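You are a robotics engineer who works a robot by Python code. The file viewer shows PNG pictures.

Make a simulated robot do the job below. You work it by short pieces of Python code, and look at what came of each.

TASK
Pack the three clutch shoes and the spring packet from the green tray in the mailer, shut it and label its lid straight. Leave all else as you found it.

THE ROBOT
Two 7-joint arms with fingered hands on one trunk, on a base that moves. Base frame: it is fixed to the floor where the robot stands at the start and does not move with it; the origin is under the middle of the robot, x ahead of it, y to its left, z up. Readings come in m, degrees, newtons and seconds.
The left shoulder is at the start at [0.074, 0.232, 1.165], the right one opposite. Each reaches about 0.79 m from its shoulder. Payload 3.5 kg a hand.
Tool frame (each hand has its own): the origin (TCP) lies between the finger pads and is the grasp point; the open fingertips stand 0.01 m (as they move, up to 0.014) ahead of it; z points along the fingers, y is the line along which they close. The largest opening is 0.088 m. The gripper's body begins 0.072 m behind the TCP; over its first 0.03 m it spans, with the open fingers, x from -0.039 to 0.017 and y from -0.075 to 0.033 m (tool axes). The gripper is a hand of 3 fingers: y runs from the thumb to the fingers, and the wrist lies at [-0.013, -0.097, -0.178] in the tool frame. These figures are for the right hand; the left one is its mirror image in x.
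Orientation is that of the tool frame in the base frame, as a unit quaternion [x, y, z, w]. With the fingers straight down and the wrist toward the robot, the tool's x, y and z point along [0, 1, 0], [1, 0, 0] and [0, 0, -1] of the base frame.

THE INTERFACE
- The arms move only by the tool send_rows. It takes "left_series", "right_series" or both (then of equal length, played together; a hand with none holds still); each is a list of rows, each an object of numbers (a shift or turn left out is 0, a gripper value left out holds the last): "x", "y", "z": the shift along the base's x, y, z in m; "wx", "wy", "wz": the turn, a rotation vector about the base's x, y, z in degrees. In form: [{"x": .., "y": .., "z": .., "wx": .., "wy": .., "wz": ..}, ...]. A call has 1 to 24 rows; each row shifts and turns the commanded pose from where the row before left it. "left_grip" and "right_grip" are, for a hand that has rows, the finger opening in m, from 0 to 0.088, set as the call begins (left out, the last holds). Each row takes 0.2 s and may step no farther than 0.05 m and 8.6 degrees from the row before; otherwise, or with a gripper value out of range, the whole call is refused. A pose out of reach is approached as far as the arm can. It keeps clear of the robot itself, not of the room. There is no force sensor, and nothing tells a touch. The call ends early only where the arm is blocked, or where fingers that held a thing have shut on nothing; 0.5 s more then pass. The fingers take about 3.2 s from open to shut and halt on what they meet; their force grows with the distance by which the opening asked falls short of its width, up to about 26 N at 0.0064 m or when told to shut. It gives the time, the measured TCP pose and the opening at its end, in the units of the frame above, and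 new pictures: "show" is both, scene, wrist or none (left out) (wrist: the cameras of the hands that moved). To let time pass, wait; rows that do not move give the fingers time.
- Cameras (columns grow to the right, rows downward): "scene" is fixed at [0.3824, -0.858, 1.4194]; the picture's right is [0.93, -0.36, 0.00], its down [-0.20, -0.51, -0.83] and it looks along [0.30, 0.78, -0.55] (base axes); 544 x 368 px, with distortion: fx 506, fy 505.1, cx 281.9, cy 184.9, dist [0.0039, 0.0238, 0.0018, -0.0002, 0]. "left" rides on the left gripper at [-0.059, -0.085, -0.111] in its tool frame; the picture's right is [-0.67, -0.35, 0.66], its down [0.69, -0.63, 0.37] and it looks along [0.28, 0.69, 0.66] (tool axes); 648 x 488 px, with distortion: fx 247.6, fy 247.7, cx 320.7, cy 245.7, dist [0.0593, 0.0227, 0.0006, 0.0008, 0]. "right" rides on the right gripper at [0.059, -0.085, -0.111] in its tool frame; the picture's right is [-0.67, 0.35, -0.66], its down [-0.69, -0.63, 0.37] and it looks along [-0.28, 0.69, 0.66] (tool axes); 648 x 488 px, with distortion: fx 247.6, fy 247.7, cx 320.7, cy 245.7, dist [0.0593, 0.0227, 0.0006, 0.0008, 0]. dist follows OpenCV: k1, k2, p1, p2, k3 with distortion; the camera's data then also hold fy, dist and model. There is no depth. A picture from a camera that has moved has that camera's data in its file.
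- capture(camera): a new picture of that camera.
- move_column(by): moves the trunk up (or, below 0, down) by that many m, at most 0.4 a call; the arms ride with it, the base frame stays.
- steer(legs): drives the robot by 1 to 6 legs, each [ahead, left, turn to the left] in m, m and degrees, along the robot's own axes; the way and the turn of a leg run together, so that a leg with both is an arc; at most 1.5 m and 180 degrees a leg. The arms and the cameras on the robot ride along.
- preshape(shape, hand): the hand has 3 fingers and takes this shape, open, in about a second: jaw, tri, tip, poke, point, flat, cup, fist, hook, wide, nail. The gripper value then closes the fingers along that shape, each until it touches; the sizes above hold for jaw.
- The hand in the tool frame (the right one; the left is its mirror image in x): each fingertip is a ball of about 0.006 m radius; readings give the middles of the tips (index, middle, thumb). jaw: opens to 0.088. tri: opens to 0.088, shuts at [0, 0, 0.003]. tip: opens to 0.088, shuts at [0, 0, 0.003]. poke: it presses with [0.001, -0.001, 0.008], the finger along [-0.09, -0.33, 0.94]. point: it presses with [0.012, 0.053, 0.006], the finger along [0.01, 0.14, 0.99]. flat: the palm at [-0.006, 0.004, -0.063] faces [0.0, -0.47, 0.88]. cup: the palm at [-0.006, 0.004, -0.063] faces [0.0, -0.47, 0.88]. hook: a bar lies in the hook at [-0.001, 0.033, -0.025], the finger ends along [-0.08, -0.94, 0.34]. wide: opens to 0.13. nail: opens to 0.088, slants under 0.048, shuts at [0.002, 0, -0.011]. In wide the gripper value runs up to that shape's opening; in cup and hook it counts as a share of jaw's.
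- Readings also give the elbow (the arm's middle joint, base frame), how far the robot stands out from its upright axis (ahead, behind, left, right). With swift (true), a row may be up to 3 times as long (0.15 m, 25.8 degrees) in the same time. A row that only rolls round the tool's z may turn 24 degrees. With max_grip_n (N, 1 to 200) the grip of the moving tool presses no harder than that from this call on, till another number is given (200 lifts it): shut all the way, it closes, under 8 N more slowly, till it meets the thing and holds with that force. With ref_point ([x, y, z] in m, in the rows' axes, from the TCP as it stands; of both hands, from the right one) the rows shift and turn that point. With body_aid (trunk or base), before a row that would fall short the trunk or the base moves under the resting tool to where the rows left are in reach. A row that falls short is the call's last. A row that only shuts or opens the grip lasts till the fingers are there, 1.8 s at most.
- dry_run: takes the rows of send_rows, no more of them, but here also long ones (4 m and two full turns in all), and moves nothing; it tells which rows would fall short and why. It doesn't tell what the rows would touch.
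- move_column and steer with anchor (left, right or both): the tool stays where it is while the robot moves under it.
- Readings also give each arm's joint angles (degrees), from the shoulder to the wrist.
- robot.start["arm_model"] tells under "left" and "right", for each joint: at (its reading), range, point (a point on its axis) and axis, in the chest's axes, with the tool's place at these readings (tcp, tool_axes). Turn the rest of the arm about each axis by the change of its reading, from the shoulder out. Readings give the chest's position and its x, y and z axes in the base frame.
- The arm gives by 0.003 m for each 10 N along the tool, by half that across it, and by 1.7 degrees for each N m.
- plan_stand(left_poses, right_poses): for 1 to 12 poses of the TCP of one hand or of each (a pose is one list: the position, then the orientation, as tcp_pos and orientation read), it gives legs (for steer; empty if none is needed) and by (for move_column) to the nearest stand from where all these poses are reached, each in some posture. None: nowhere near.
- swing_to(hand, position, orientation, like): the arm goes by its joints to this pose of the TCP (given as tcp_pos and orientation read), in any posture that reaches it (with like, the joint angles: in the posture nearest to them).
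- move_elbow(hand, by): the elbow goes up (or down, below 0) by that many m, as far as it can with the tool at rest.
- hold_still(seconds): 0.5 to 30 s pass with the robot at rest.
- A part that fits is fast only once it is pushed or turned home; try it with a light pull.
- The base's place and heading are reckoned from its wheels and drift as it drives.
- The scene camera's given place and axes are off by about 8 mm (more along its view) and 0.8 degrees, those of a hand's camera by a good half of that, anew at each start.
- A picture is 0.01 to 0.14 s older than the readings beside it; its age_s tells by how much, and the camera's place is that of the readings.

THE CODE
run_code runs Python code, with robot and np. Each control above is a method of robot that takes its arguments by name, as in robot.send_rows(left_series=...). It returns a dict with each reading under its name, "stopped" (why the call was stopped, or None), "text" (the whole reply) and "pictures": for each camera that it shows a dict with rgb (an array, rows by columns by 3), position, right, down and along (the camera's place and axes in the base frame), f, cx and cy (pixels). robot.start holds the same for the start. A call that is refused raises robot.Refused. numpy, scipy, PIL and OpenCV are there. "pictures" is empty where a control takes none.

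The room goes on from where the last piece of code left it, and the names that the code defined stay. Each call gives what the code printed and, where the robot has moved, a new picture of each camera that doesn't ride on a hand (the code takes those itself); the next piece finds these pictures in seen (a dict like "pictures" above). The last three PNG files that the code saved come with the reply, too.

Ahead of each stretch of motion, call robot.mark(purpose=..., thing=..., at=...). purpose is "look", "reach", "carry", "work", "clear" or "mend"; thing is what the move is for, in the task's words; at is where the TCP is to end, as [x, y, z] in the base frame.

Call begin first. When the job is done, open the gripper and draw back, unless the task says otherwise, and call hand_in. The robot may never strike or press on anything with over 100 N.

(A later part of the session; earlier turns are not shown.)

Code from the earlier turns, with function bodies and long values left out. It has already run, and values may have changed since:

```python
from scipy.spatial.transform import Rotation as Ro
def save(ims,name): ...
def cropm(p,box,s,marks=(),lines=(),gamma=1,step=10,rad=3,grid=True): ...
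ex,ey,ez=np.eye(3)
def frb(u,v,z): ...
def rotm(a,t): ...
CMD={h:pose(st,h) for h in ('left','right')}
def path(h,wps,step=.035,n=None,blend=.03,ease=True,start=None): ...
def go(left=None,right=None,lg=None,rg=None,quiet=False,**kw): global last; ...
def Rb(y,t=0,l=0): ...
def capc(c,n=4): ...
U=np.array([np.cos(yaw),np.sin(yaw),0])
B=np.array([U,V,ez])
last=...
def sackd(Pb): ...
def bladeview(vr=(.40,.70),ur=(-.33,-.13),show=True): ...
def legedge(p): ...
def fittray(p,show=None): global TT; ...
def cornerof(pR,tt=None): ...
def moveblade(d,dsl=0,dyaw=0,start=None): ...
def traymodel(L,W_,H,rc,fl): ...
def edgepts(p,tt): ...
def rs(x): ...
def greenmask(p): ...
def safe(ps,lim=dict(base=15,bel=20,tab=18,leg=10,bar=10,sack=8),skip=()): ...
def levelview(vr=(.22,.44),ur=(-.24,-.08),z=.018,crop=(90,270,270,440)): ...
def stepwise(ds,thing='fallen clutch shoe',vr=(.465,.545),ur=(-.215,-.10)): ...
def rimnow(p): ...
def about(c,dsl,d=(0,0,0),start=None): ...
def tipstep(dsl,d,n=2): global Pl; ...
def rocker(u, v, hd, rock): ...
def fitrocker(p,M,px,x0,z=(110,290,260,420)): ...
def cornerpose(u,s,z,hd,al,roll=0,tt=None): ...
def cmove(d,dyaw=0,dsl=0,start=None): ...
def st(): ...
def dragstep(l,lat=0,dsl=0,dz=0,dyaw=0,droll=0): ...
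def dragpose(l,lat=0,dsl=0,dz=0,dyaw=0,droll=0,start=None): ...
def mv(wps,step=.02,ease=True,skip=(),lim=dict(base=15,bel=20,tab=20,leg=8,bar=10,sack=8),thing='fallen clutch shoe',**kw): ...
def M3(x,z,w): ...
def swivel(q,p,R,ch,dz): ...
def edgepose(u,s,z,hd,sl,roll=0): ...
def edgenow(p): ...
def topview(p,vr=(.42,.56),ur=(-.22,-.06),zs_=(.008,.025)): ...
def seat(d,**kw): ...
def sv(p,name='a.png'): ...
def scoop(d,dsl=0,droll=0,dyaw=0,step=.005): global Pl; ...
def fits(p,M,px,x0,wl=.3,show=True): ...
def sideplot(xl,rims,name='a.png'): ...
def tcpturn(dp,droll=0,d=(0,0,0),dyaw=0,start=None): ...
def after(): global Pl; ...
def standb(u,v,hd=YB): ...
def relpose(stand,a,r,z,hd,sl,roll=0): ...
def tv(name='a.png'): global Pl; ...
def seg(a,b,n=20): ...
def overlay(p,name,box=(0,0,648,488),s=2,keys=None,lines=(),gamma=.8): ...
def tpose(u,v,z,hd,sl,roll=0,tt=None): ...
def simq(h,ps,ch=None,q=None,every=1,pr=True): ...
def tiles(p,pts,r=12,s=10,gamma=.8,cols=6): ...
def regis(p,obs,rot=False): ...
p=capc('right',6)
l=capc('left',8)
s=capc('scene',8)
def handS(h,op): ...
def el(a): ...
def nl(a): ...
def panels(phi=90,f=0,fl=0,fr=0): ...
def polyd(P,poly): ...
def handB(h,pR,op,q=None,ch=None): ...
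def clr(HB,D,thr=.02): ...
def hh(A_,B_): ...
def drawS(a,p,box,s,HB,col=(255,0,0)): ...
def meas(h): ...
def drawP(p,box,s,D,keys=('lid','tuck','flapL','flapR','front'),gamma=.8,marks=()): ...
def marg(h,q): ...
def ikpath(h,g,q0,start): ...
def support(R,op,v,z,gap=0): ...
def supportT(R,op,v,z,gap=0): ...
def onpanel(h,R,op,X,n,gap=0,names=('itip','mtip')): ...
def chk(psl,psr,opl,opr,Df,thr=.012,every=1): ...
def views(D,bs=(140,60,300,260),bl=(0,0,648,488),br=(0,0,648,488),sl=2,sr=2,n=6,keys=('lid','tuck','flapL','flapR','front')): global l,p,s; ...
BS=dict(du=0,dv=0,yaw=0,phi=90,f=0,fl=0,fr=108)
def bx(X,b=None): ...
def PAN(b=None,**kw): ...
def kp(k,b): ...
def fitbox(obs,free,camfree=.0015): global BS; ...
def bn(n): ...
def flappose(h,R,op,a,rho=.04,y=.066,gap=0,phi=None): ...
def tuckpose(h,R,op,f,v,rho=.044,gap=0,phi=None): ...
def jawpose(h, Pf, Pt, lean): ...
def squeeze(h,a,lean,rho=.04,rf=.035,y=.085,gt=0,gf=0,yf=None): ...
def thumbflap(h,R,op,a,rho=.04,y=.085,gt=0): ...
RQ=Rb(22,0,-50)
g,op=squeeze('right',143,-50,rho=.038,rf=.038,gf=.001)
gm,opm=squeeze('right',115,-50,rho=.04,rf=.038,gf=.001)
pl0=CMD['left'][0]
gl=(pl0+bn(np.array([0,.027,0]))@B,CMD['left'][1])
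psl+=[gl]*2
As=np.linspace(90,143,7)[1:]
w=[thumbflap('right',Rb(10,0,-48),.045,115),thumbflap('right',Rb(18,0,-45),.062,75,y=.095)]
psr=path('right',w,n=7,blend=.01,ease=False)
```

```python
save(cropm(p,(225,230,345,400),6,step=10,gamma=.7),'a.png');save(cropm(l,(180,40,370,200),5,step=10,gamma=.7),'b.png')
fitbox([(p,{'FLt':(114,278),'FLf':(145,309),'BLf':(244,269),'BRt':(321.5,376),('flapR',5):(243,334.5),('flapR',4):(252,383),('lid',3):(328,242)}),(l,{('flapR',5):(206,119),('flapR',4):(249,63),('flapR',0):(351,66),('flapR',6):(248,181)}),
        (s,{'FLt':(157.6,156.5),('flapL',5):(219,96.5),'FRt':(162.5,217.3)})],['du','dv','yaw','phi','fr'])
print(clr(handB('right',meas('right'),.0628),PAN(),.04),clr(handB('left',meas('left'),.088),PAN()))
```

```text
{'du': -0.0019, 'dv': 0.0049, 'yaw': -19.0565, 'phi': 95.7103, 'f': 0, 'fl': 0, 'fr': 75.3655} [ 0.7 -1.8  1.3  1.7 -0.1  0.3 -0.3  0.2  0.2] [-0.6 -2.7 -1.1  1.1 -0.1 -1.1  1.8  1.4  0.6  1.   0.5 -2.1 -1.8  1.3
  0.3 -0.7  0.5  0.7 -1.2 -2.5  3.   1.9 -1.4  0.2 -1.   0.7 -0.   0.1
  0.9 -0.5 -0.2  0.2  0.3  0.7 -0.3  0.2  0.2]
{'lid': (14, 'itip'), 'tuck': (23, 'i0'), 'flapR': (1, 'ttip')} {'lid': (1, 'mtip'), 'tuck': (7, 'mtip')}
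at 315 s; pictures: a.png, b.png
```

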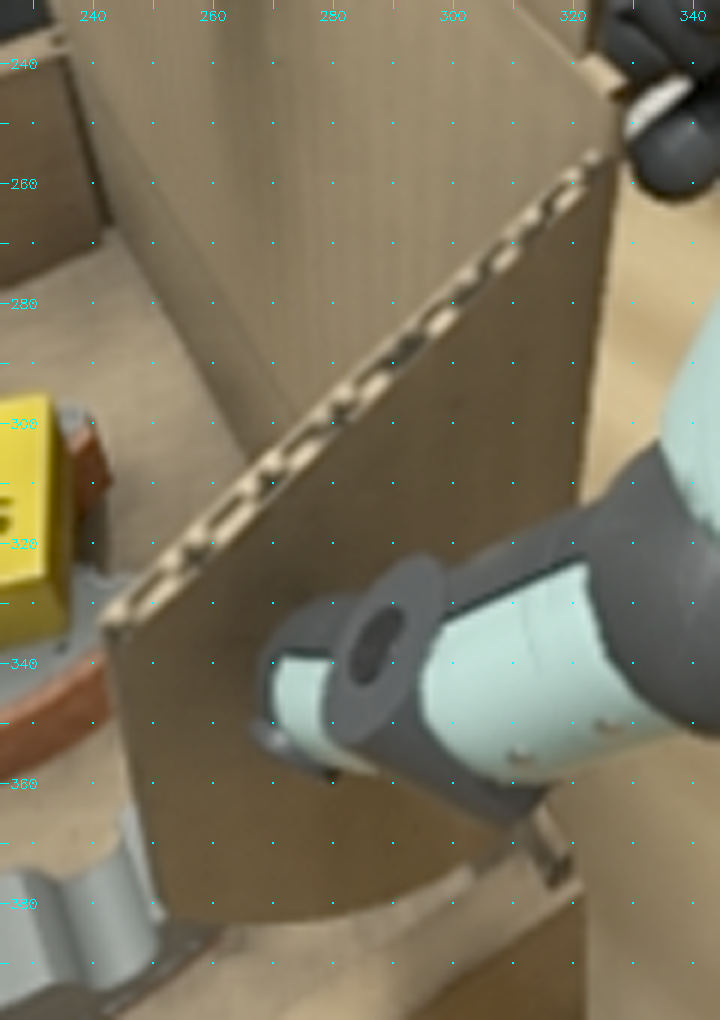

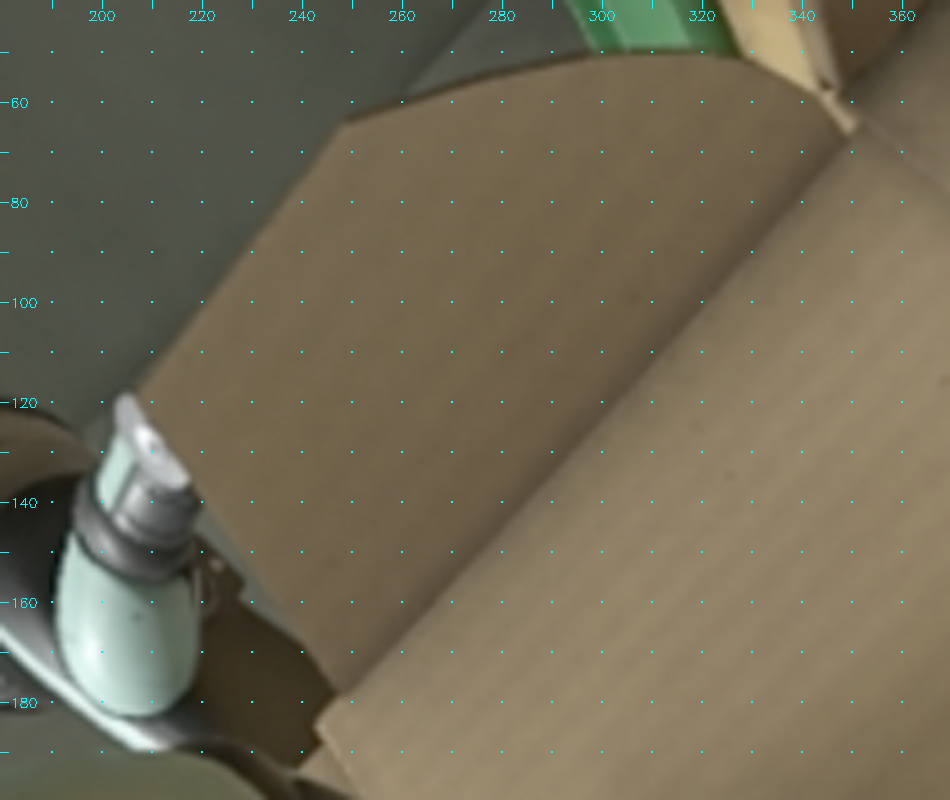

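```python
def sqrows(h,op0,lean,n,rho=.039,rf=.039,y=.088,a0=76,end=.007,**kw):
    aa=np.arange(a0,180,1.);ops=np.array([squeeze(h,a,lean,rho,rf,y,**kw)[1] for a in aa]);out=[];A_=[];Op=[]
    for i in range(n):
        op=max(end,op0-.0055*(i+1));a=np.interp(op,ops[::-1],aa[::-1]);out.append(squeeze(h,a,lean,rho,rf,y,**kw)[0]);A_.append(a);Op.append(op)
    return out,A_,Op
psr,As,Op=sqrows('right',.062,-50,10,a0=88,gf=.0005)
Rs=Ro.from_matrix([CMD['right'][1],psr[-1][1]])
from scipy.spatial.transform import Slerp
print(np.round(As),[round(np.degrees(np.arctan2(*(B@g[1][:,1])[1::-1]))) for g in psr])
psr=[thumbflap('right',Rb(min(y_,20),0,-50 if i else -47),op,a,rho=.039,y=.09) if y_>20 else g for i,(g,a,op,y_) in enumerate(zip(psr,As,Op,[np.degrees(np.arctan2(*(B@g[1][:,1])[1::-1])) for g in psr]))]
chk(None,psr,.088,lambda i:Op[i],lambda i:PAN(fr=As[i]),thr=.006)
```

```text
[ 88.  98. 110. 121. 131. 140. 149. 158. 167. 175.] [27, 22, 16, 10, 5, 1, -4, -8, -12, -17]
0 L {'lid': (-1, 'mtip'), 'tuck': (5, 'mtip')} R {'lid': (4, 'itip'), 'flapR': (0, 'ttip')} hh (40, 'i0', 'itip') 0.0
1 L {'lid': (-1, 'mtip'), 'tuck': (5, 'mtip')} R {'lid': (-1, 'itip'), 'flapR': (0, 'ttip')} hh (35, 'i1', 'itip') 0.0
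2 L {'lid': (-1, 'mtip'), 'tuck': (5, 'mtip')} R {'lid': (-2, 'itip'), 'flapR': (0, 'ttip')} hh (34, 'i1', 'itip') 0.0
3 L {'lid': (-1, 'mtip'), 'tuck': (5, 'mtip')} R {'lid': (-1, 'itip'), 'flapR': (0, 'ttip')} hh (34, 'i1', 'itip') 0.0
4 L {'lid': (-1, 'mtip'), 'tuck': (5, 'mtip')} R {'lid': (-1, 'itip'), 'flapR': (0, 'ttip')} hh (34, 'i1', 'itip') 0.0
5 L {'lid': (-1, 'mtip'), 'tuck': (5, 'mtip')} R {'lid': (-1, 'itip'), 'flapR': (0, 'ttip')} hh (34, 'i1', 'itip') 0.0
6 L {'lid': (-1, 'mtip'), 'tuck': (5, 'mtip')} R {'lid': (-1, 'itip'), 'flapR': (0, 'ttip')} hh (34, 'i2', 'ttip') 0.0
7 L {'lid': (-1, 'mtip'), 'tuck': (5, 'mtip')} R {'lid': (0, 'itip'), 'flapR': (0, 'ttip')} hh (33, 'i2', 'ttip') 0.0
8 L {'lid': (-1, 'mtip'), 'tuck': (5, 'mtip')} R {'lid': (0, 'itip'), 'flapR': (0, 'ttip')} hh (32, 'i1', 'ttip') 0.0
9 L {'lid': (-1, 'mtip'), 'tuck': (5, 'mtip')} R {'lid': (0, 'itip'), 'flapR': (0, 'ttip')} hh (32, 'i1', 'ttip') 0.0
[ 49.  43. -49. 113.  10. -40. -14.] [ 58.  49. -49. 109.  54. -62. 126.]
every row is in reach
at 315 s; pictures: scene
```

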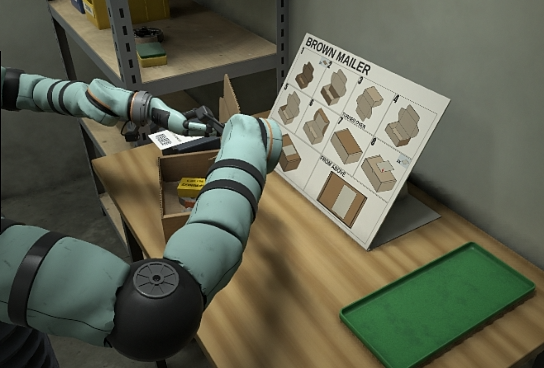

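```python
robot.mark(purpose='work',thing="mailer's right dust flap",at=[float(x) for x in psr[-1][0]])
go(None,psr+[psr[-1]],rg=0,max_grip_n=14);views(PAN(fr=175),bl=(200,40,400,220),sl=5,br=(80,40,440,488));print(last['right_fingertips'])
```

```text
t 317.6 stopped None
right [ 0.5748 -0.0848  0.9556] box [-15.8 -53.2 151.3] err mm [-0.2  0.6 -0.6] deg [-0.   0.1 -0.4] open 0.0184 q [59.3, 50.0, -50.4, 109.7, 53.7, -62.4, 127.5] elbow [0.3772, -0.4904, 1.0398]
[[0.0057, 0.0145, 0.0022], [-0.0102, 0.0089, 0.0032], [-0.0004, -0.0165, 0.0012]]
at 318 s; pictures: scene, a.png, b.png, c.png
```

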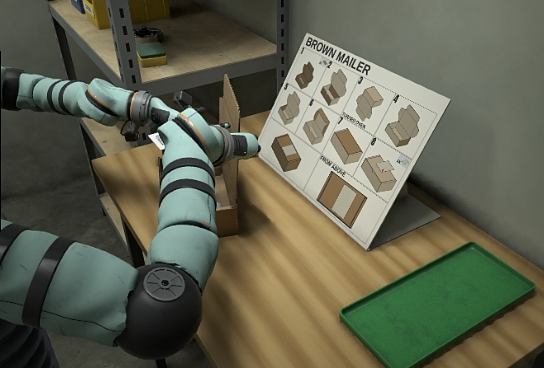

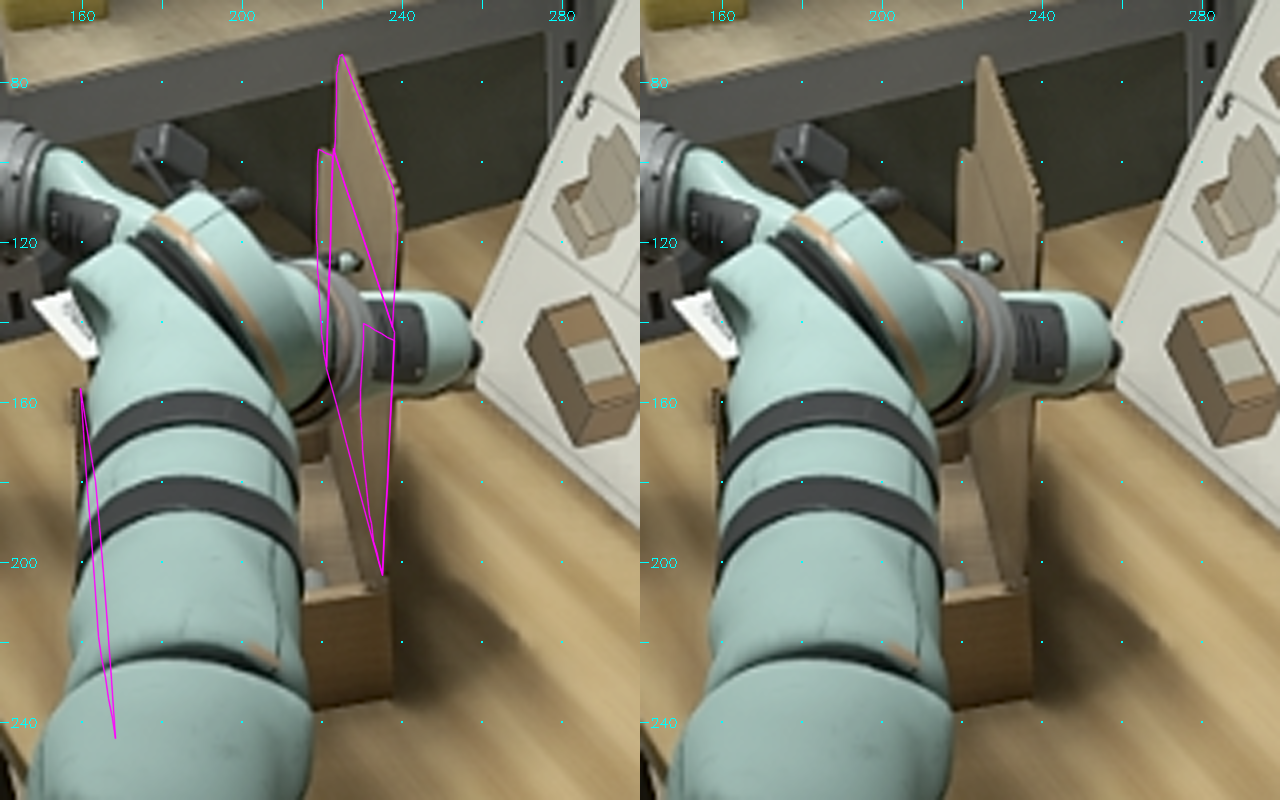

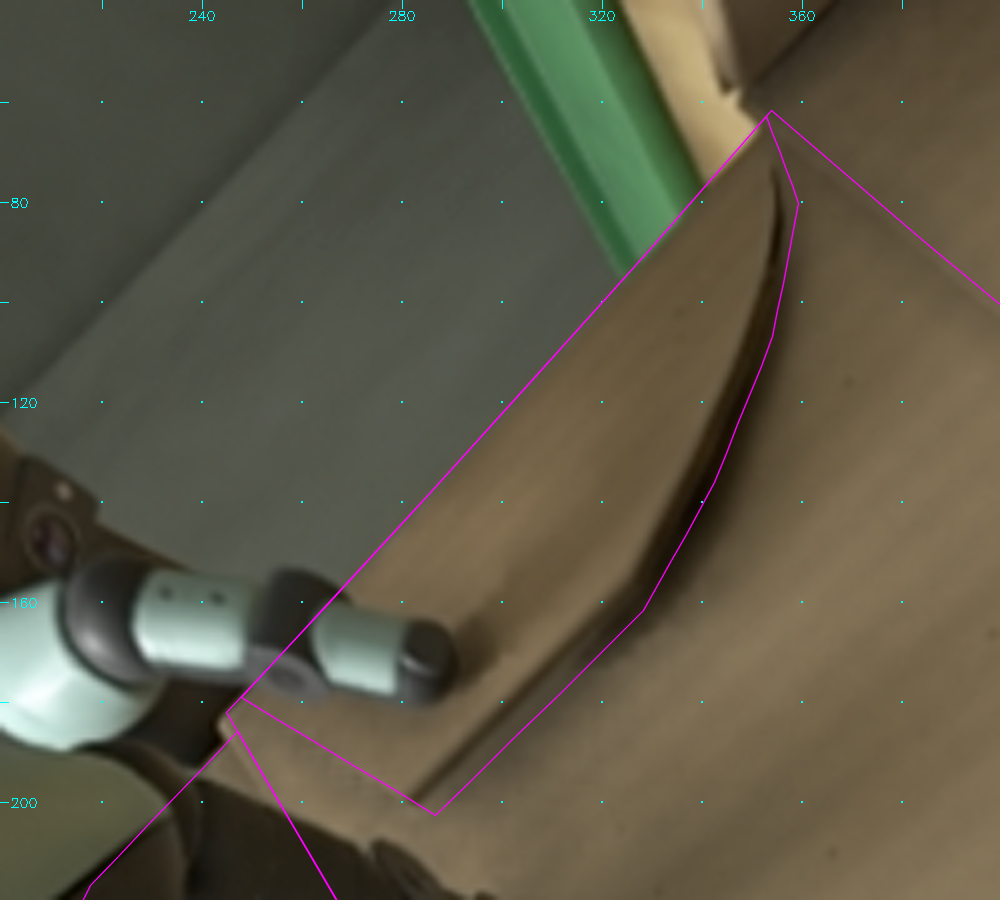

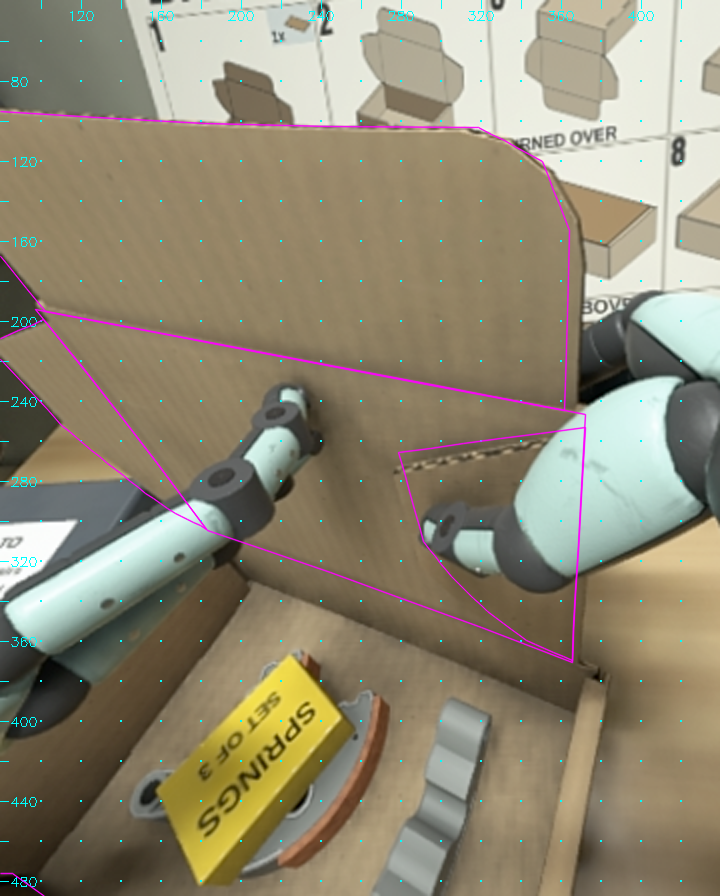

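```python
go(None,[CMD['right']],rg=0,max_grip_n=21);print(last['right_fingertips'])
l0=l;l=capc('left',6);save([drawP(x,(200,40,400,220),3,PAN(fr=175)) for x in (l0,l)],'a.png')
```

```text
t 318.9 stopped None
right [ 0.5759 -0.0858  0.9552] box [-15.  -54.4 150.9] err mm [ 0.9 -0.4 -1. ] deg [-0.   0.1 -0.2] open 0.0107 q [59.4, 50.0, -50.4, 109.7, 53.7, -62.4, 127.4] elbow [0.3772, -0.4904, 1.0398]
[[0.0045, 0.0069, 0.0011], [-0.0086, 0.0055, 0.0029], [-0.0005, -0.0086, 0.0012]]
at 319 s; pictures: scene, a.png
```

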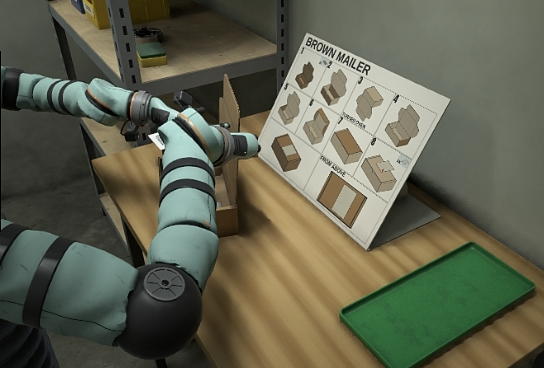

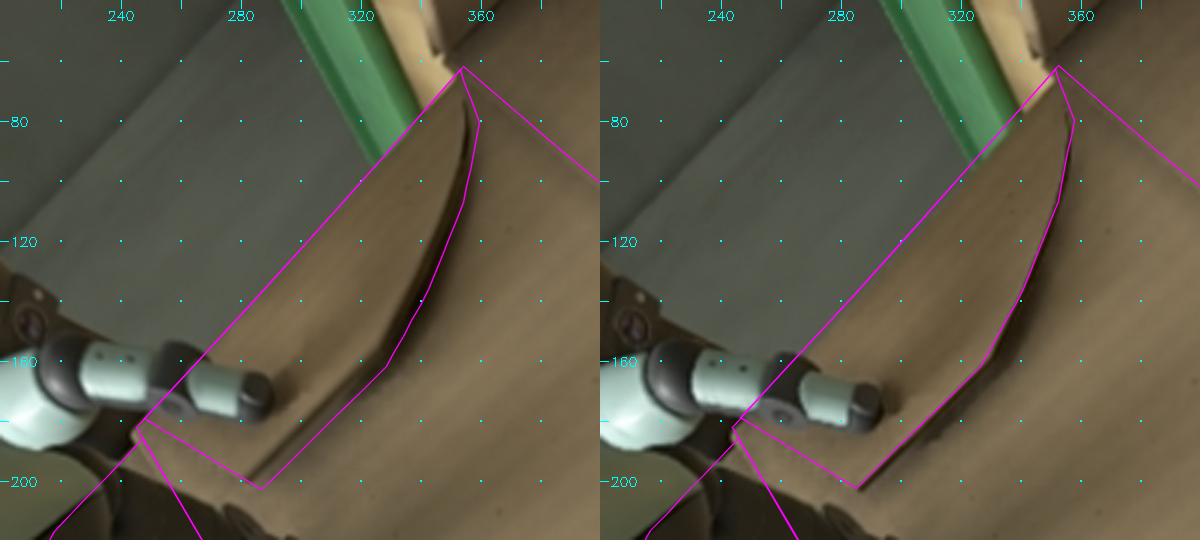

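```python
def tolocal(Xb): return rotm(ez,-np.radians(BS['yaw']))@(np.array(Xb)-[BS['du'],BS['dv'],0])
HBl=handB('left',meas('left'),.088);vs=tolocal(HBl[1][HBl[0].index('mtip')]);print(vs)
RT=Rb(3,0,-25)
aa=[170,160,150,139,128,117,105];rel=[thumbflap('right',Rb(y_,0,-50),.007+.0058*(i+1),a,rho=.039,y=.09) for i,(a,y_) in enumerate(zip(aa,(-14,-11,-7,-3,1,5,9)))]
g0=tuckpose('right',RT,.066,0,vs[1],gap=.006)
w=[thumbflap('right',Rb(12,0,-45),.06,80,y=.115),(frb(*bx([-.002,-.075,.232])),Rb(8,0,-33)),g0]
psr=rel+path('right',w,start=rel[-1],n=8,blend=.02)
assert chk(None,psr,.088,lambda i:min(.066,.005+.0055*(i+1)),lambda i:PAN(fr=(aa+[95]+[87]*9)[i]),thr=.006)
```

```text
[ 0.00241227 -0.00936706  0.17856782]
0 L {'lid': (-1, 'mtip'), 'tuck': (5, 'mtip')} R {'lid': (1, 'itip'), 'flapR': (-1, 'ttip')} hh (32, 'i1', 'ttip') 0.0
1 L {'lid': (-1, 'mtip'), 'tuck': (5, 'mtip')} R {'lid': (0, 'itip'), 'flapR': (-1, 'ttip')} hh (32, 'i1', 'ttip') 0.0
2 L {'lid': (-1, 'mtip'), 'tuck': (5, 'mtip')} R {'lid': (-1, 'itip'), 'flapR': (-1, 'ttip')} hh (34, 'i2', 'ttip') 0.0
3 L {'lid': (-1, 'mtip'), 'tuck': (5, 'mtip')} R {'lid': (-1, 'itip'), 'flapR': (-1, 'ttip')} hh (36, 'i1', 'itip') 0.0
4 L {'lid': (-1, 'mtip'), 'tuck': (5, 'mtip')} R {'lid': (-1, 'itip'), 'flapR': (-1, 'ttip')} hh (37, 'i1', 'itip') 0.0
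5 L {'lid': (-1, 'mtip'), 'tuck': (5, 'mtip')} R {'lid': (0, 'itip'), 'flapR': (-1, 'ttip')} hh (39, 'i1', 'itip') 0.0
6 L {'lid': (-1, 'mtip'), 'tuck': (5, 'mtip')} R {'lid': (1, 'itip'), 'flapR': (-1, 'ttip')} hh (42, 'i1', 'itip') 0.0
7 L {'lid': (-1, 'mtip'), 'tuck': (5, 'mtip')} R {'lid': (6, 'itip'), 'flapR': (-1, 'ttip')} hh (48, 'i1', 'itip') 0.0
8 L {'lid': (-1, 'mtip'), 'tuck': (5, 'mtip')} R {'flapR': (3, 'ttip')} hh (51, 'm1', 'itip') 0.0
9 L {'lid': (-1, 'mtip'), 'tuck': (5, 'mtip')} R {} hh (51, 'm1', 'itip') 0.0
10 L {'lid': (-1, 'mtip'), 'tuck': (5, 'mtip')} R {} hh (54, 'm1', 'itip') 0.0
11 L {'lid': (-1, 'mtip'), 'tuck': (5, 'mtip')} R {} hh (55, 'm1', 'itip') 0.0
12 L {'lid': (-1, 'mtip'), 'tuck': (5, 'mtip')} R {} hh (51, 'm2', 'ttip') 0.0
13 L {'lid': (-1, 'mtip'), 'tuck': (5, 'mtip')} R {} hh (37, 'm2', 'ttip') 0.0
14 L {'lid': (-1, 'mtip'), 'tuck': (5, 'mtip')} R {'tuck': (6, 'itip')} hh (32, 'm2', 'ttip') 0.0
[ 49.  43. -49. 113.  10. -40. -15.] [ 92.  50. -68.  99.  85. -70. 101.]
every row is in reach
at 319 s; pictures: scene
```

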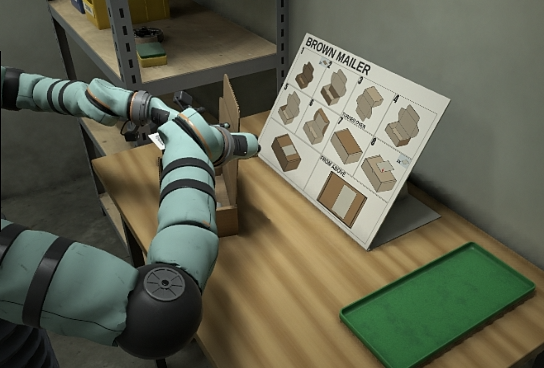

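```python
Fs=[0,12,25,38,51,63,72,79,86,93,100]
pl0,Rl0=CMD['left'];lofs=[(0,0)]*6+[(-.008,-.006),(-.03,-.011),(-.058,-.012),(-.08,-.01),(-.092,-.006)]
psl_t=[(pl0+U*a+ez*b,Rl0) for a,b in lofs]
for RT in (Rb(22,-8,-22),Rb(30,-5,-20),Rb(25,-12,-25)):
    o=[]
    for f_,gl in zip(Fs,psl_t):
        g=tuckpose('right',RT,.066,f_,vs[1]-.006);A_=handB('left',gl,.088);B_=handB('right',g,.066);D=PAN(f=f_,fr=87)
        o.append((f_,hh(A_,B_),{k:v for k,v in clr(B_,D,.01).items() if k!='tuck' or v[0]<0},clr(A_,D,.01).get('tuck')))
    g=tuckpose('right',RT,.066,0,vs[1]-.006,gap=.006);print(ikpath('right',g,np.array(last['right_joint angles']),CMD['right']));print(o)
```

```text
(array([ 86.11730708,  44.54679754, -53.92536737,  82.33900656,
       109.41672737, -81.42592271,  61.037941  ]), np.float64(4.0997157919011764e-05))
[(0, (46, 'm0', 'itip'), {}, (5, 'mtip')), (12, (44, 'm0', 'mtip'), {}, (5, 'mtip')), (25, (39, 'm1', 'mtip'), {}, (5, 'mtip')), (38, (33, 'm1', 'mtip'), {}, (5, 'mtip')), (51, (24, 'm1', 'mtip'), {}, (5, 'mtip')), (63, (15, 'm2', 'mtip'), {}, (5, 'mtip')), (72, (17, 'm2', 'mtip'), {}, None), (79, (25, 'm1', 'mtip'), {}, None), (86, (32, 'mtip', 'mtip'), {}, None), (93, (28, 'm2', 'ttip'), {}, None), (100, (23, 'm1', 'ttip'), {}, None)]
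(array([ 85.48915089,  44.66858954, -53.41075528,  81.26743634,
       110.88756699, -79.99847862,  50.78048764]), np.float64(4.382482040411765e-05))
[(0, (46, 'm0', 'itip'), {}, (5, 'mtip')), (12, (45, 'm0', 'itip'), {}, (5, 'mtip')), (25, (40, 'm1', 'mtip'), {}, (5, 'mtip')), (38, (34, 'm1', 'mtip'), {}, (5, 'mtip')), (51, (25, 'm1', 'mtip'), {}, (5, 'mtip')), (63, (16, 'm2', 'mtip'), {}, (5, 'mtip')), (72, (17, 'm2', 'mtip'), {}, None), (79, (25, 'm0', 'mtip'), {}, None), (86, (33, 'mtip', 'mtip'), {}, None), (93, (31, 'm2', 'ttip'), {}, None), (100, (27, 'm1', 'ttip'), {}, None)]
(array([ 86.65370094,  42.08117116, -52.35160228,  74.47541236,
       118.22884535, -86.15273828,  53.6131805 ]), np.float64(5.432428359040919e-05))
[(0, (46, 'mtip', 'mtip'), {}, (5, 'mtip')), (12, (44, 'm0', 'mtip'), {}, (5, 'mtip')), (25, (39, 'm1', 'mtip'), {}, (5, 'mtip')), (38, (32, 'm1', 'mtip'), {}, (5, 'mtip')), (51, (24, 'm1', 'mtip'), {}, (5, 'mtip')), (63, (15, 'm2', 'mtip'), {}, (5, 'mtip')), (72, (17, 'm2', 'mtip'), {}, None), (79, (25, 'm0', 'mtip'), {}, None), (86, (32, 'mtip', 'mtip'), {}, None), (93, (36, 'm2', 'ttip'), {}, None), (100, (31, 'm1', 'ttip'), {}, None)]
at 319 s; pictures: none, as the robot has not moved
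```

```python
RT=Rb(30,-7,-20);vT=vs[1]-.006
g0=tuckpose('right',RT,.066,0,vT,gap=.006)
w=[thumbflap('right',Rb(13,0,-45),.06,80,y=.115),(frb(*bx([-.002,-.085,.232])),Rb(21,-3,-31)),g0]
psr=rel+path('right',w,start=rel[-1],n=8,blend=.02)
assert chk(None,psr,.088,lambda i:min(.066,.005+.0055*(i+1)),lambda i:PAN(fr=(aa+[95]+[87]*9)[i]),thr=-.0015)
robot.mark(purpose='reach',thing="mailer's tuck flap",at=[float(x) for x in g0[0]])
go(None,psr,rg=.066);views(PAN(fr=87),bl=(100,0,500,300),sl=2,br=(60,100,460,488));print(last['right_fingertips'])
```

```text
0 L {} R {} hh (32, 'i1', 'ttip') 0.0
1 L {} R {} hh (32, 'i1', 'ttip') 0.0
2 L {} R {} hh (34, 'i2', 'ttip') 0.0
3 L {} R {} hh (36, 'i1', 'itip') 0.0
4 L {} R {} hh (37, 'i1', 'itip') 0.0
5 L {} R {} hh (39, 'i1', 'itip') 0.0
14 L {} R {} hh (48, 'mtip', 'itip') 0.0
[ 49.  43. -49. 113.  10. -40. -15.] [ 91.  47. -62.  80. 117. -76.  48.]
every row is in reach
t 323.0 stopped None
right [ 0.5808 -0.0713  1.0411] box [ -7.3 -41.2 236.8] err mm [ 0.3 -0.5 -1.9] deg [ 0.1 -0.   0. ] open 0.0653 q [94.3, 48.4, -67.8, 80.8, 119.0, -71.5, 46.8] elbow [0.4215, -0.4232, 1.1852]
[[0.005, 0.0387, 0.0037], [-0.0085, 0.0389, 0.004], [0.0, -0.0388, 0.0021]]
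at 323 s; pictures: scene, a.png, b.png, c.png
```

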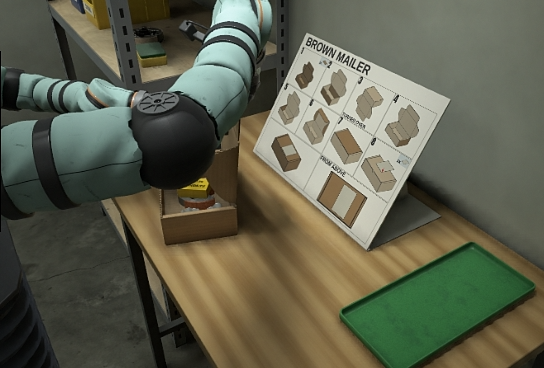

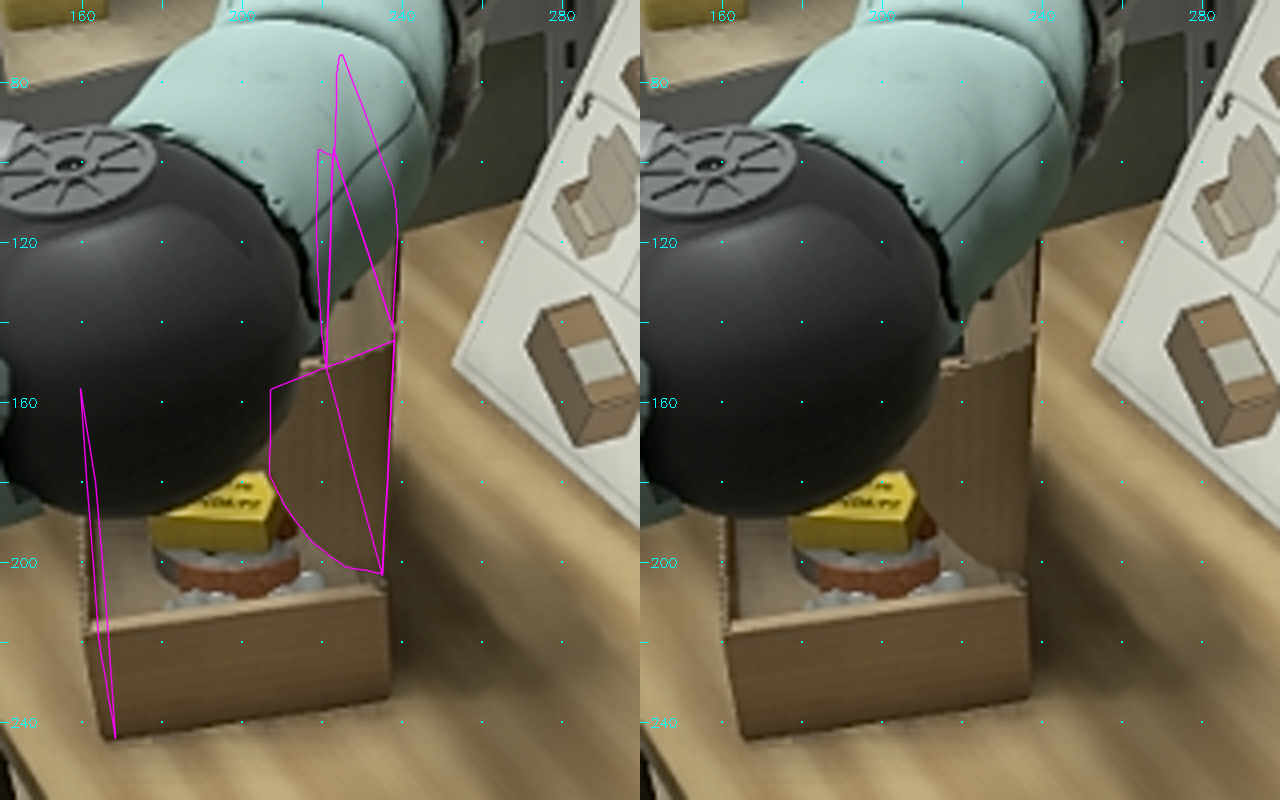

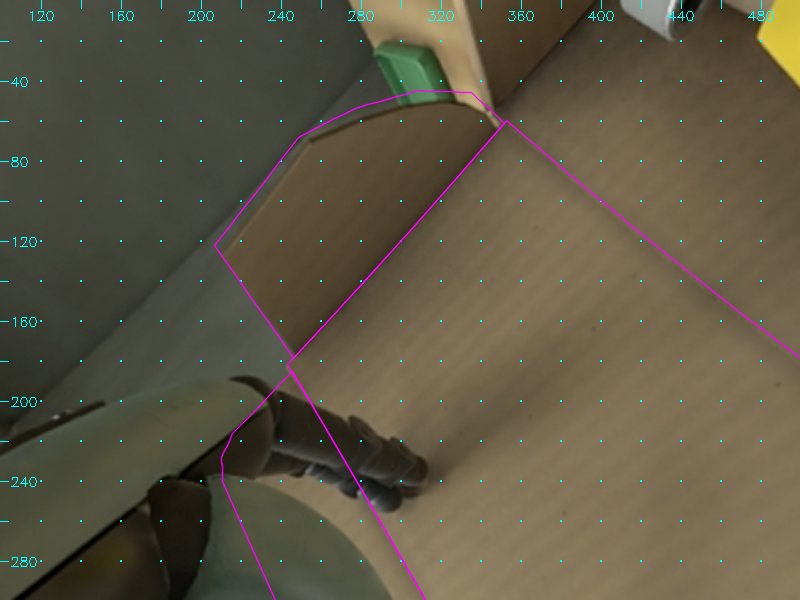

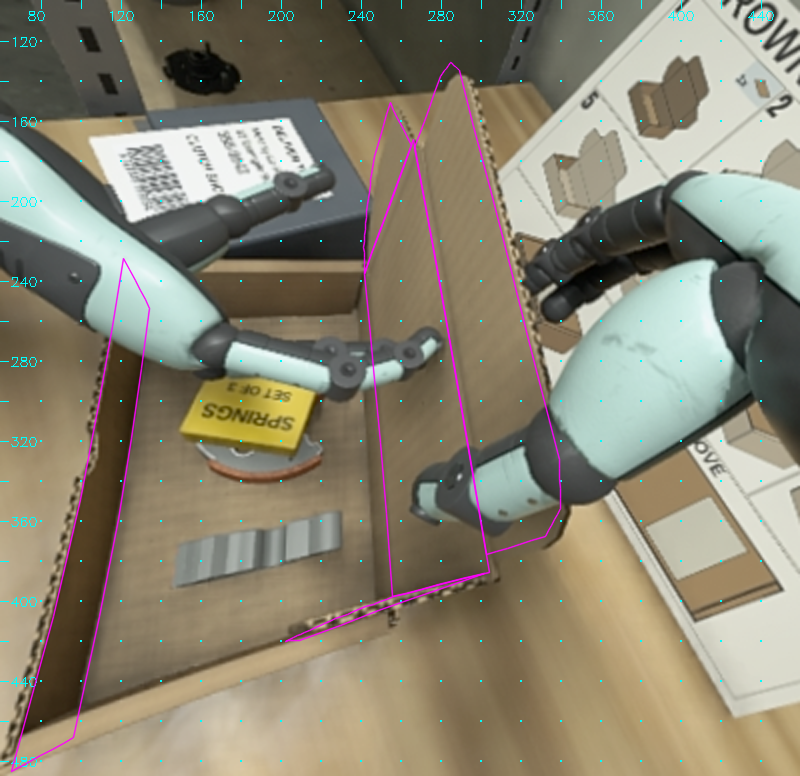

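```python
save(cropm(p,(190,340,350,440),7,step=10,gamma=.7),'a.png')
fitbox([(p,{'BLf':(238,255.5),'BRt':(257,412.5),('flapR',5):(204.5,414.5),('lid',3):(307.5,388),('flapL',5):(257.5,153.5),'BLt':(243,230.5)}),(l,{('flapR',5):(209.5,125.5),('flapR',4):(253.5,69.5),('flapR',0):(349.5,63),('flapR',6):(246,178.5)}),
        (s,{'FRt':(161,217.7),'FRb':(166,244.3),'BRb':(237,233.5),'BRt':(236,208.3),('lid',3):(238.3,141.5)})],['du','dv','yaw','phi','fr'])
print(clr(handB('right',meas('right'),.0655),PAN(),.04),clr(handB('left',meas('left'),.088),PAN()))
save(drawP(p,(60,100,460,488),3,PAN()),'b.png')
```

```text
{'du': -0.0021, 'dv': 0.0037, 'yaw': -19.9374, 'phi': 95.7021, 'f': 0, 'fl': 0, 'fr': 90.2943} [ 0.5 -0.2  0.1  2.5 -1.4 -0.2 -0.3  0.2  0.3] [ 0.3 -0.6  0.6  2.1  3.2  0.2 -4.1  0.1 -0.3 -1.6  0.6 -1.   0.2 -0.1
  0.1  0.1 -0.4 -2.   2.2  1.6 -1.4  0.6 -0.9  1.  -0.6 -0.1  0.9  0.1
  0.5 -0.5  0.8  0.  -0.  -0.5 -1.1  1.4 -0.4  0.2  0.3]
{'lid': (39, 'itip'), 'tuck': (6, 'itip')} {'lid': (0, 'mtip'), 'tuck': (6, 'mtip')}
at 323 s; pictures: a.png, b.png
```

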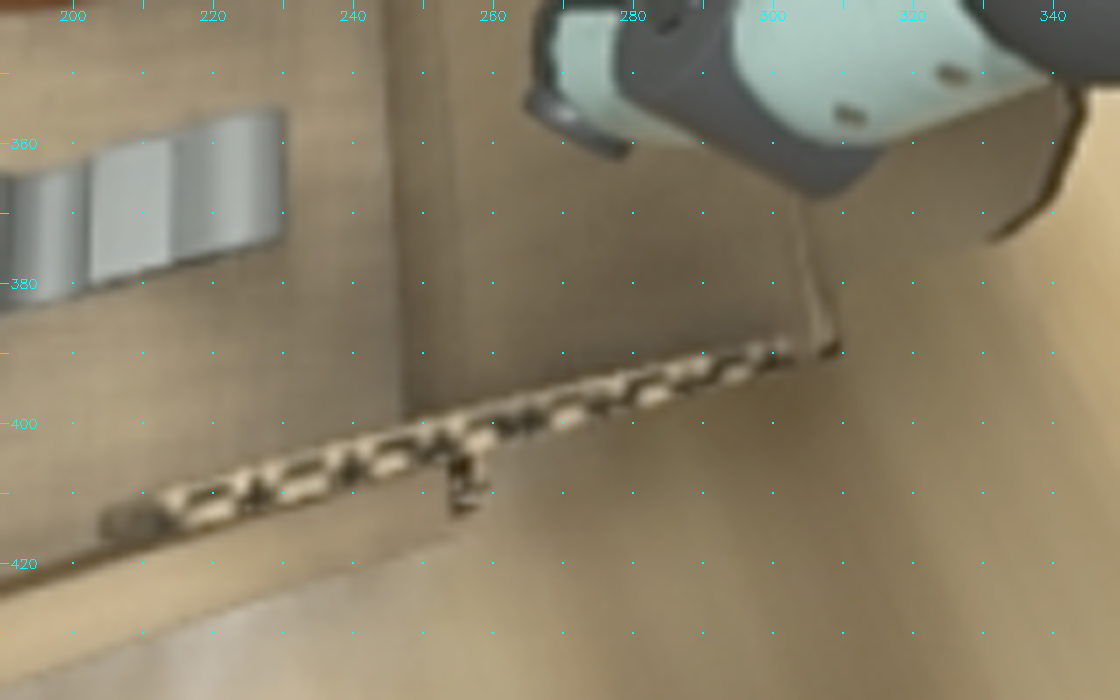

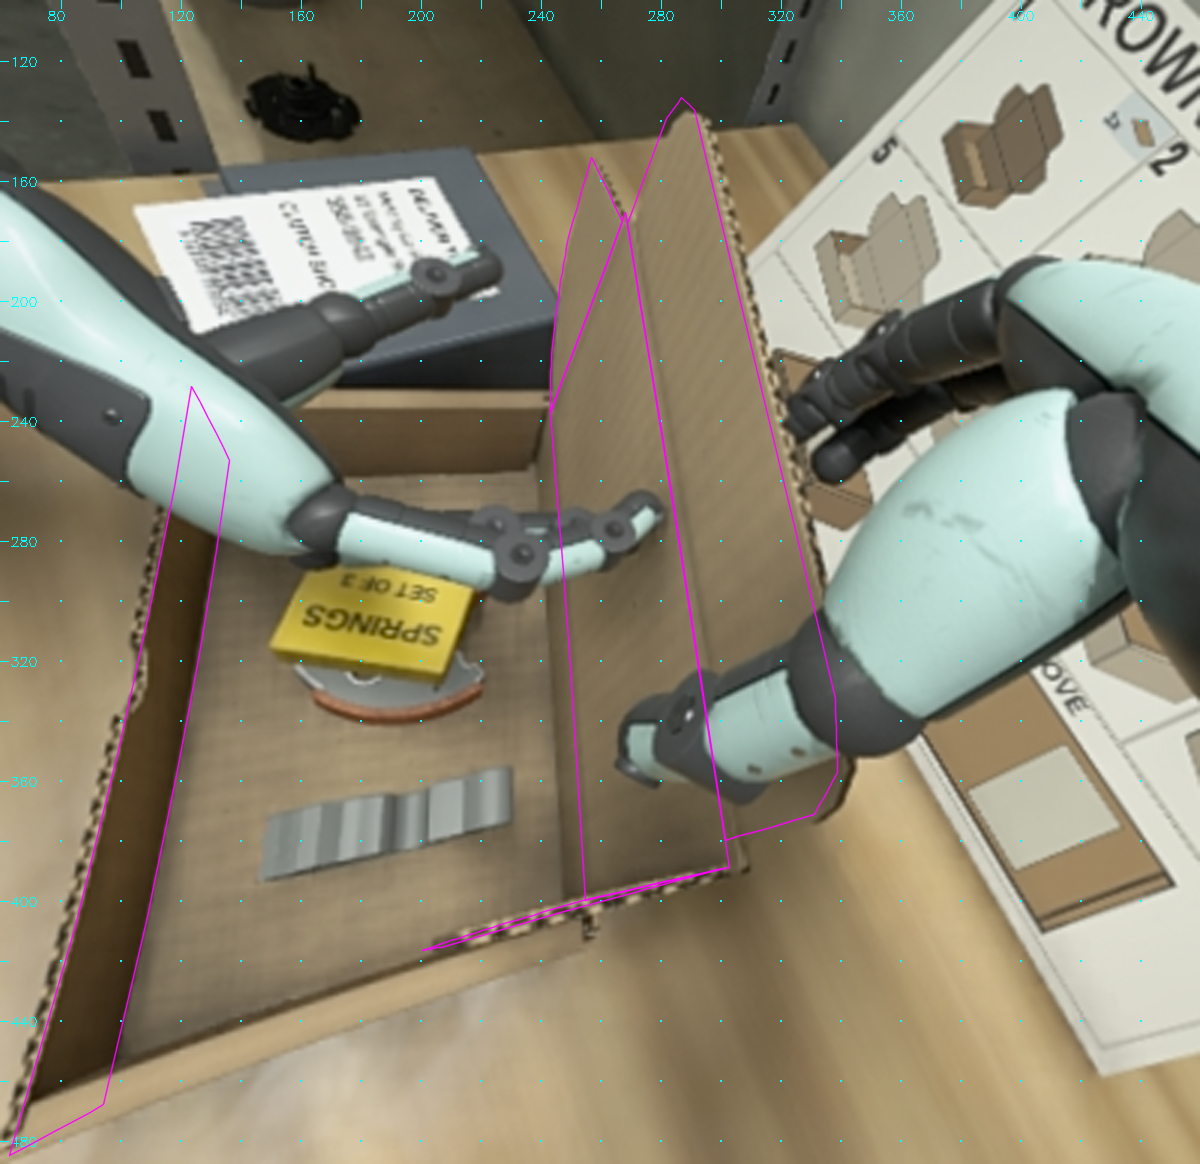

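```python
BS['phi']=96.5
rh=lambda f_:.048-.005*np.radians(f_)
Fs=[0,12,25,38,51,63];lofs=[0,0,0,-.001,-.003,-.005]
psr=[tuckpose('right',RT,.0655,f_,vT,rho=rh(f_)) for f_ in Fs];psl=[(pl0+ez*b+U*b*.1,Rl0) for b in lofs]
assert chk(psl,psr,.088,.0655,lambda i:PAN(f=Fs[i]),thr=-.0015)
robot.mark(purpose='work',thing="mailer's tuck flap",at=[float(x) for x in psr[-1][0]])
go(psl,psr);views(PAN(f=63),bl=(100,0,500,400),sl=2,br=(60,100,460,488),sr=3);print(last['right_fingertips'],last['left_fingertips'])
```

```text
3 L {} R {} hh (36, 'm1', 'mtip') 0.0
4 L {} R {} hh (29, 'm1', 'mtip') 0.0
5 L {} R {} hh (22, 'm2', 'mtip') 0.0
[ 49.  43. -50. 113.   9. -40. -14.] [ 92.  51. -67.  94. 112. -70.  58.]
every row is in reach
t 324.7 stopped None
left [0.5612 0.0137 0.9704] box [ -9.6  46.  166.1] err mm [-2.9 -0.3  0.1] deg [-0.2 -0.4 -0.3] open 0.088 q [48.3, 43.5, -49.5, 114.0, 8.5, -39.5, -13.7] elbow [0.1882, 0.297, 0.9806]
right [ 0.5297 -0.0654  1.0314] box [-56.2 -25.3 227.1] err mm [ 0.8 -0.8  0.2] deg [ 0.2 -0.4 -0.4] open 0.0639 q [93.9, 52.2, -69.5, 95.1, 112.1, -67.3, 58.0] elbow [0.4167, -0.4417, 1.1885]
[[0.0047, 0.0413, 0.003], [-0.0085, 0.0389, 0.004], [0.0, -0.0388, 0.0021]] [[-0.0049, 0.0496, 0.0022], [0.0121, 0.0482, 0.0047], [-0.0005, -0.0498, 0.0005]]
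at 325 s; pictures: scene, a.png, b.png, c.png
```

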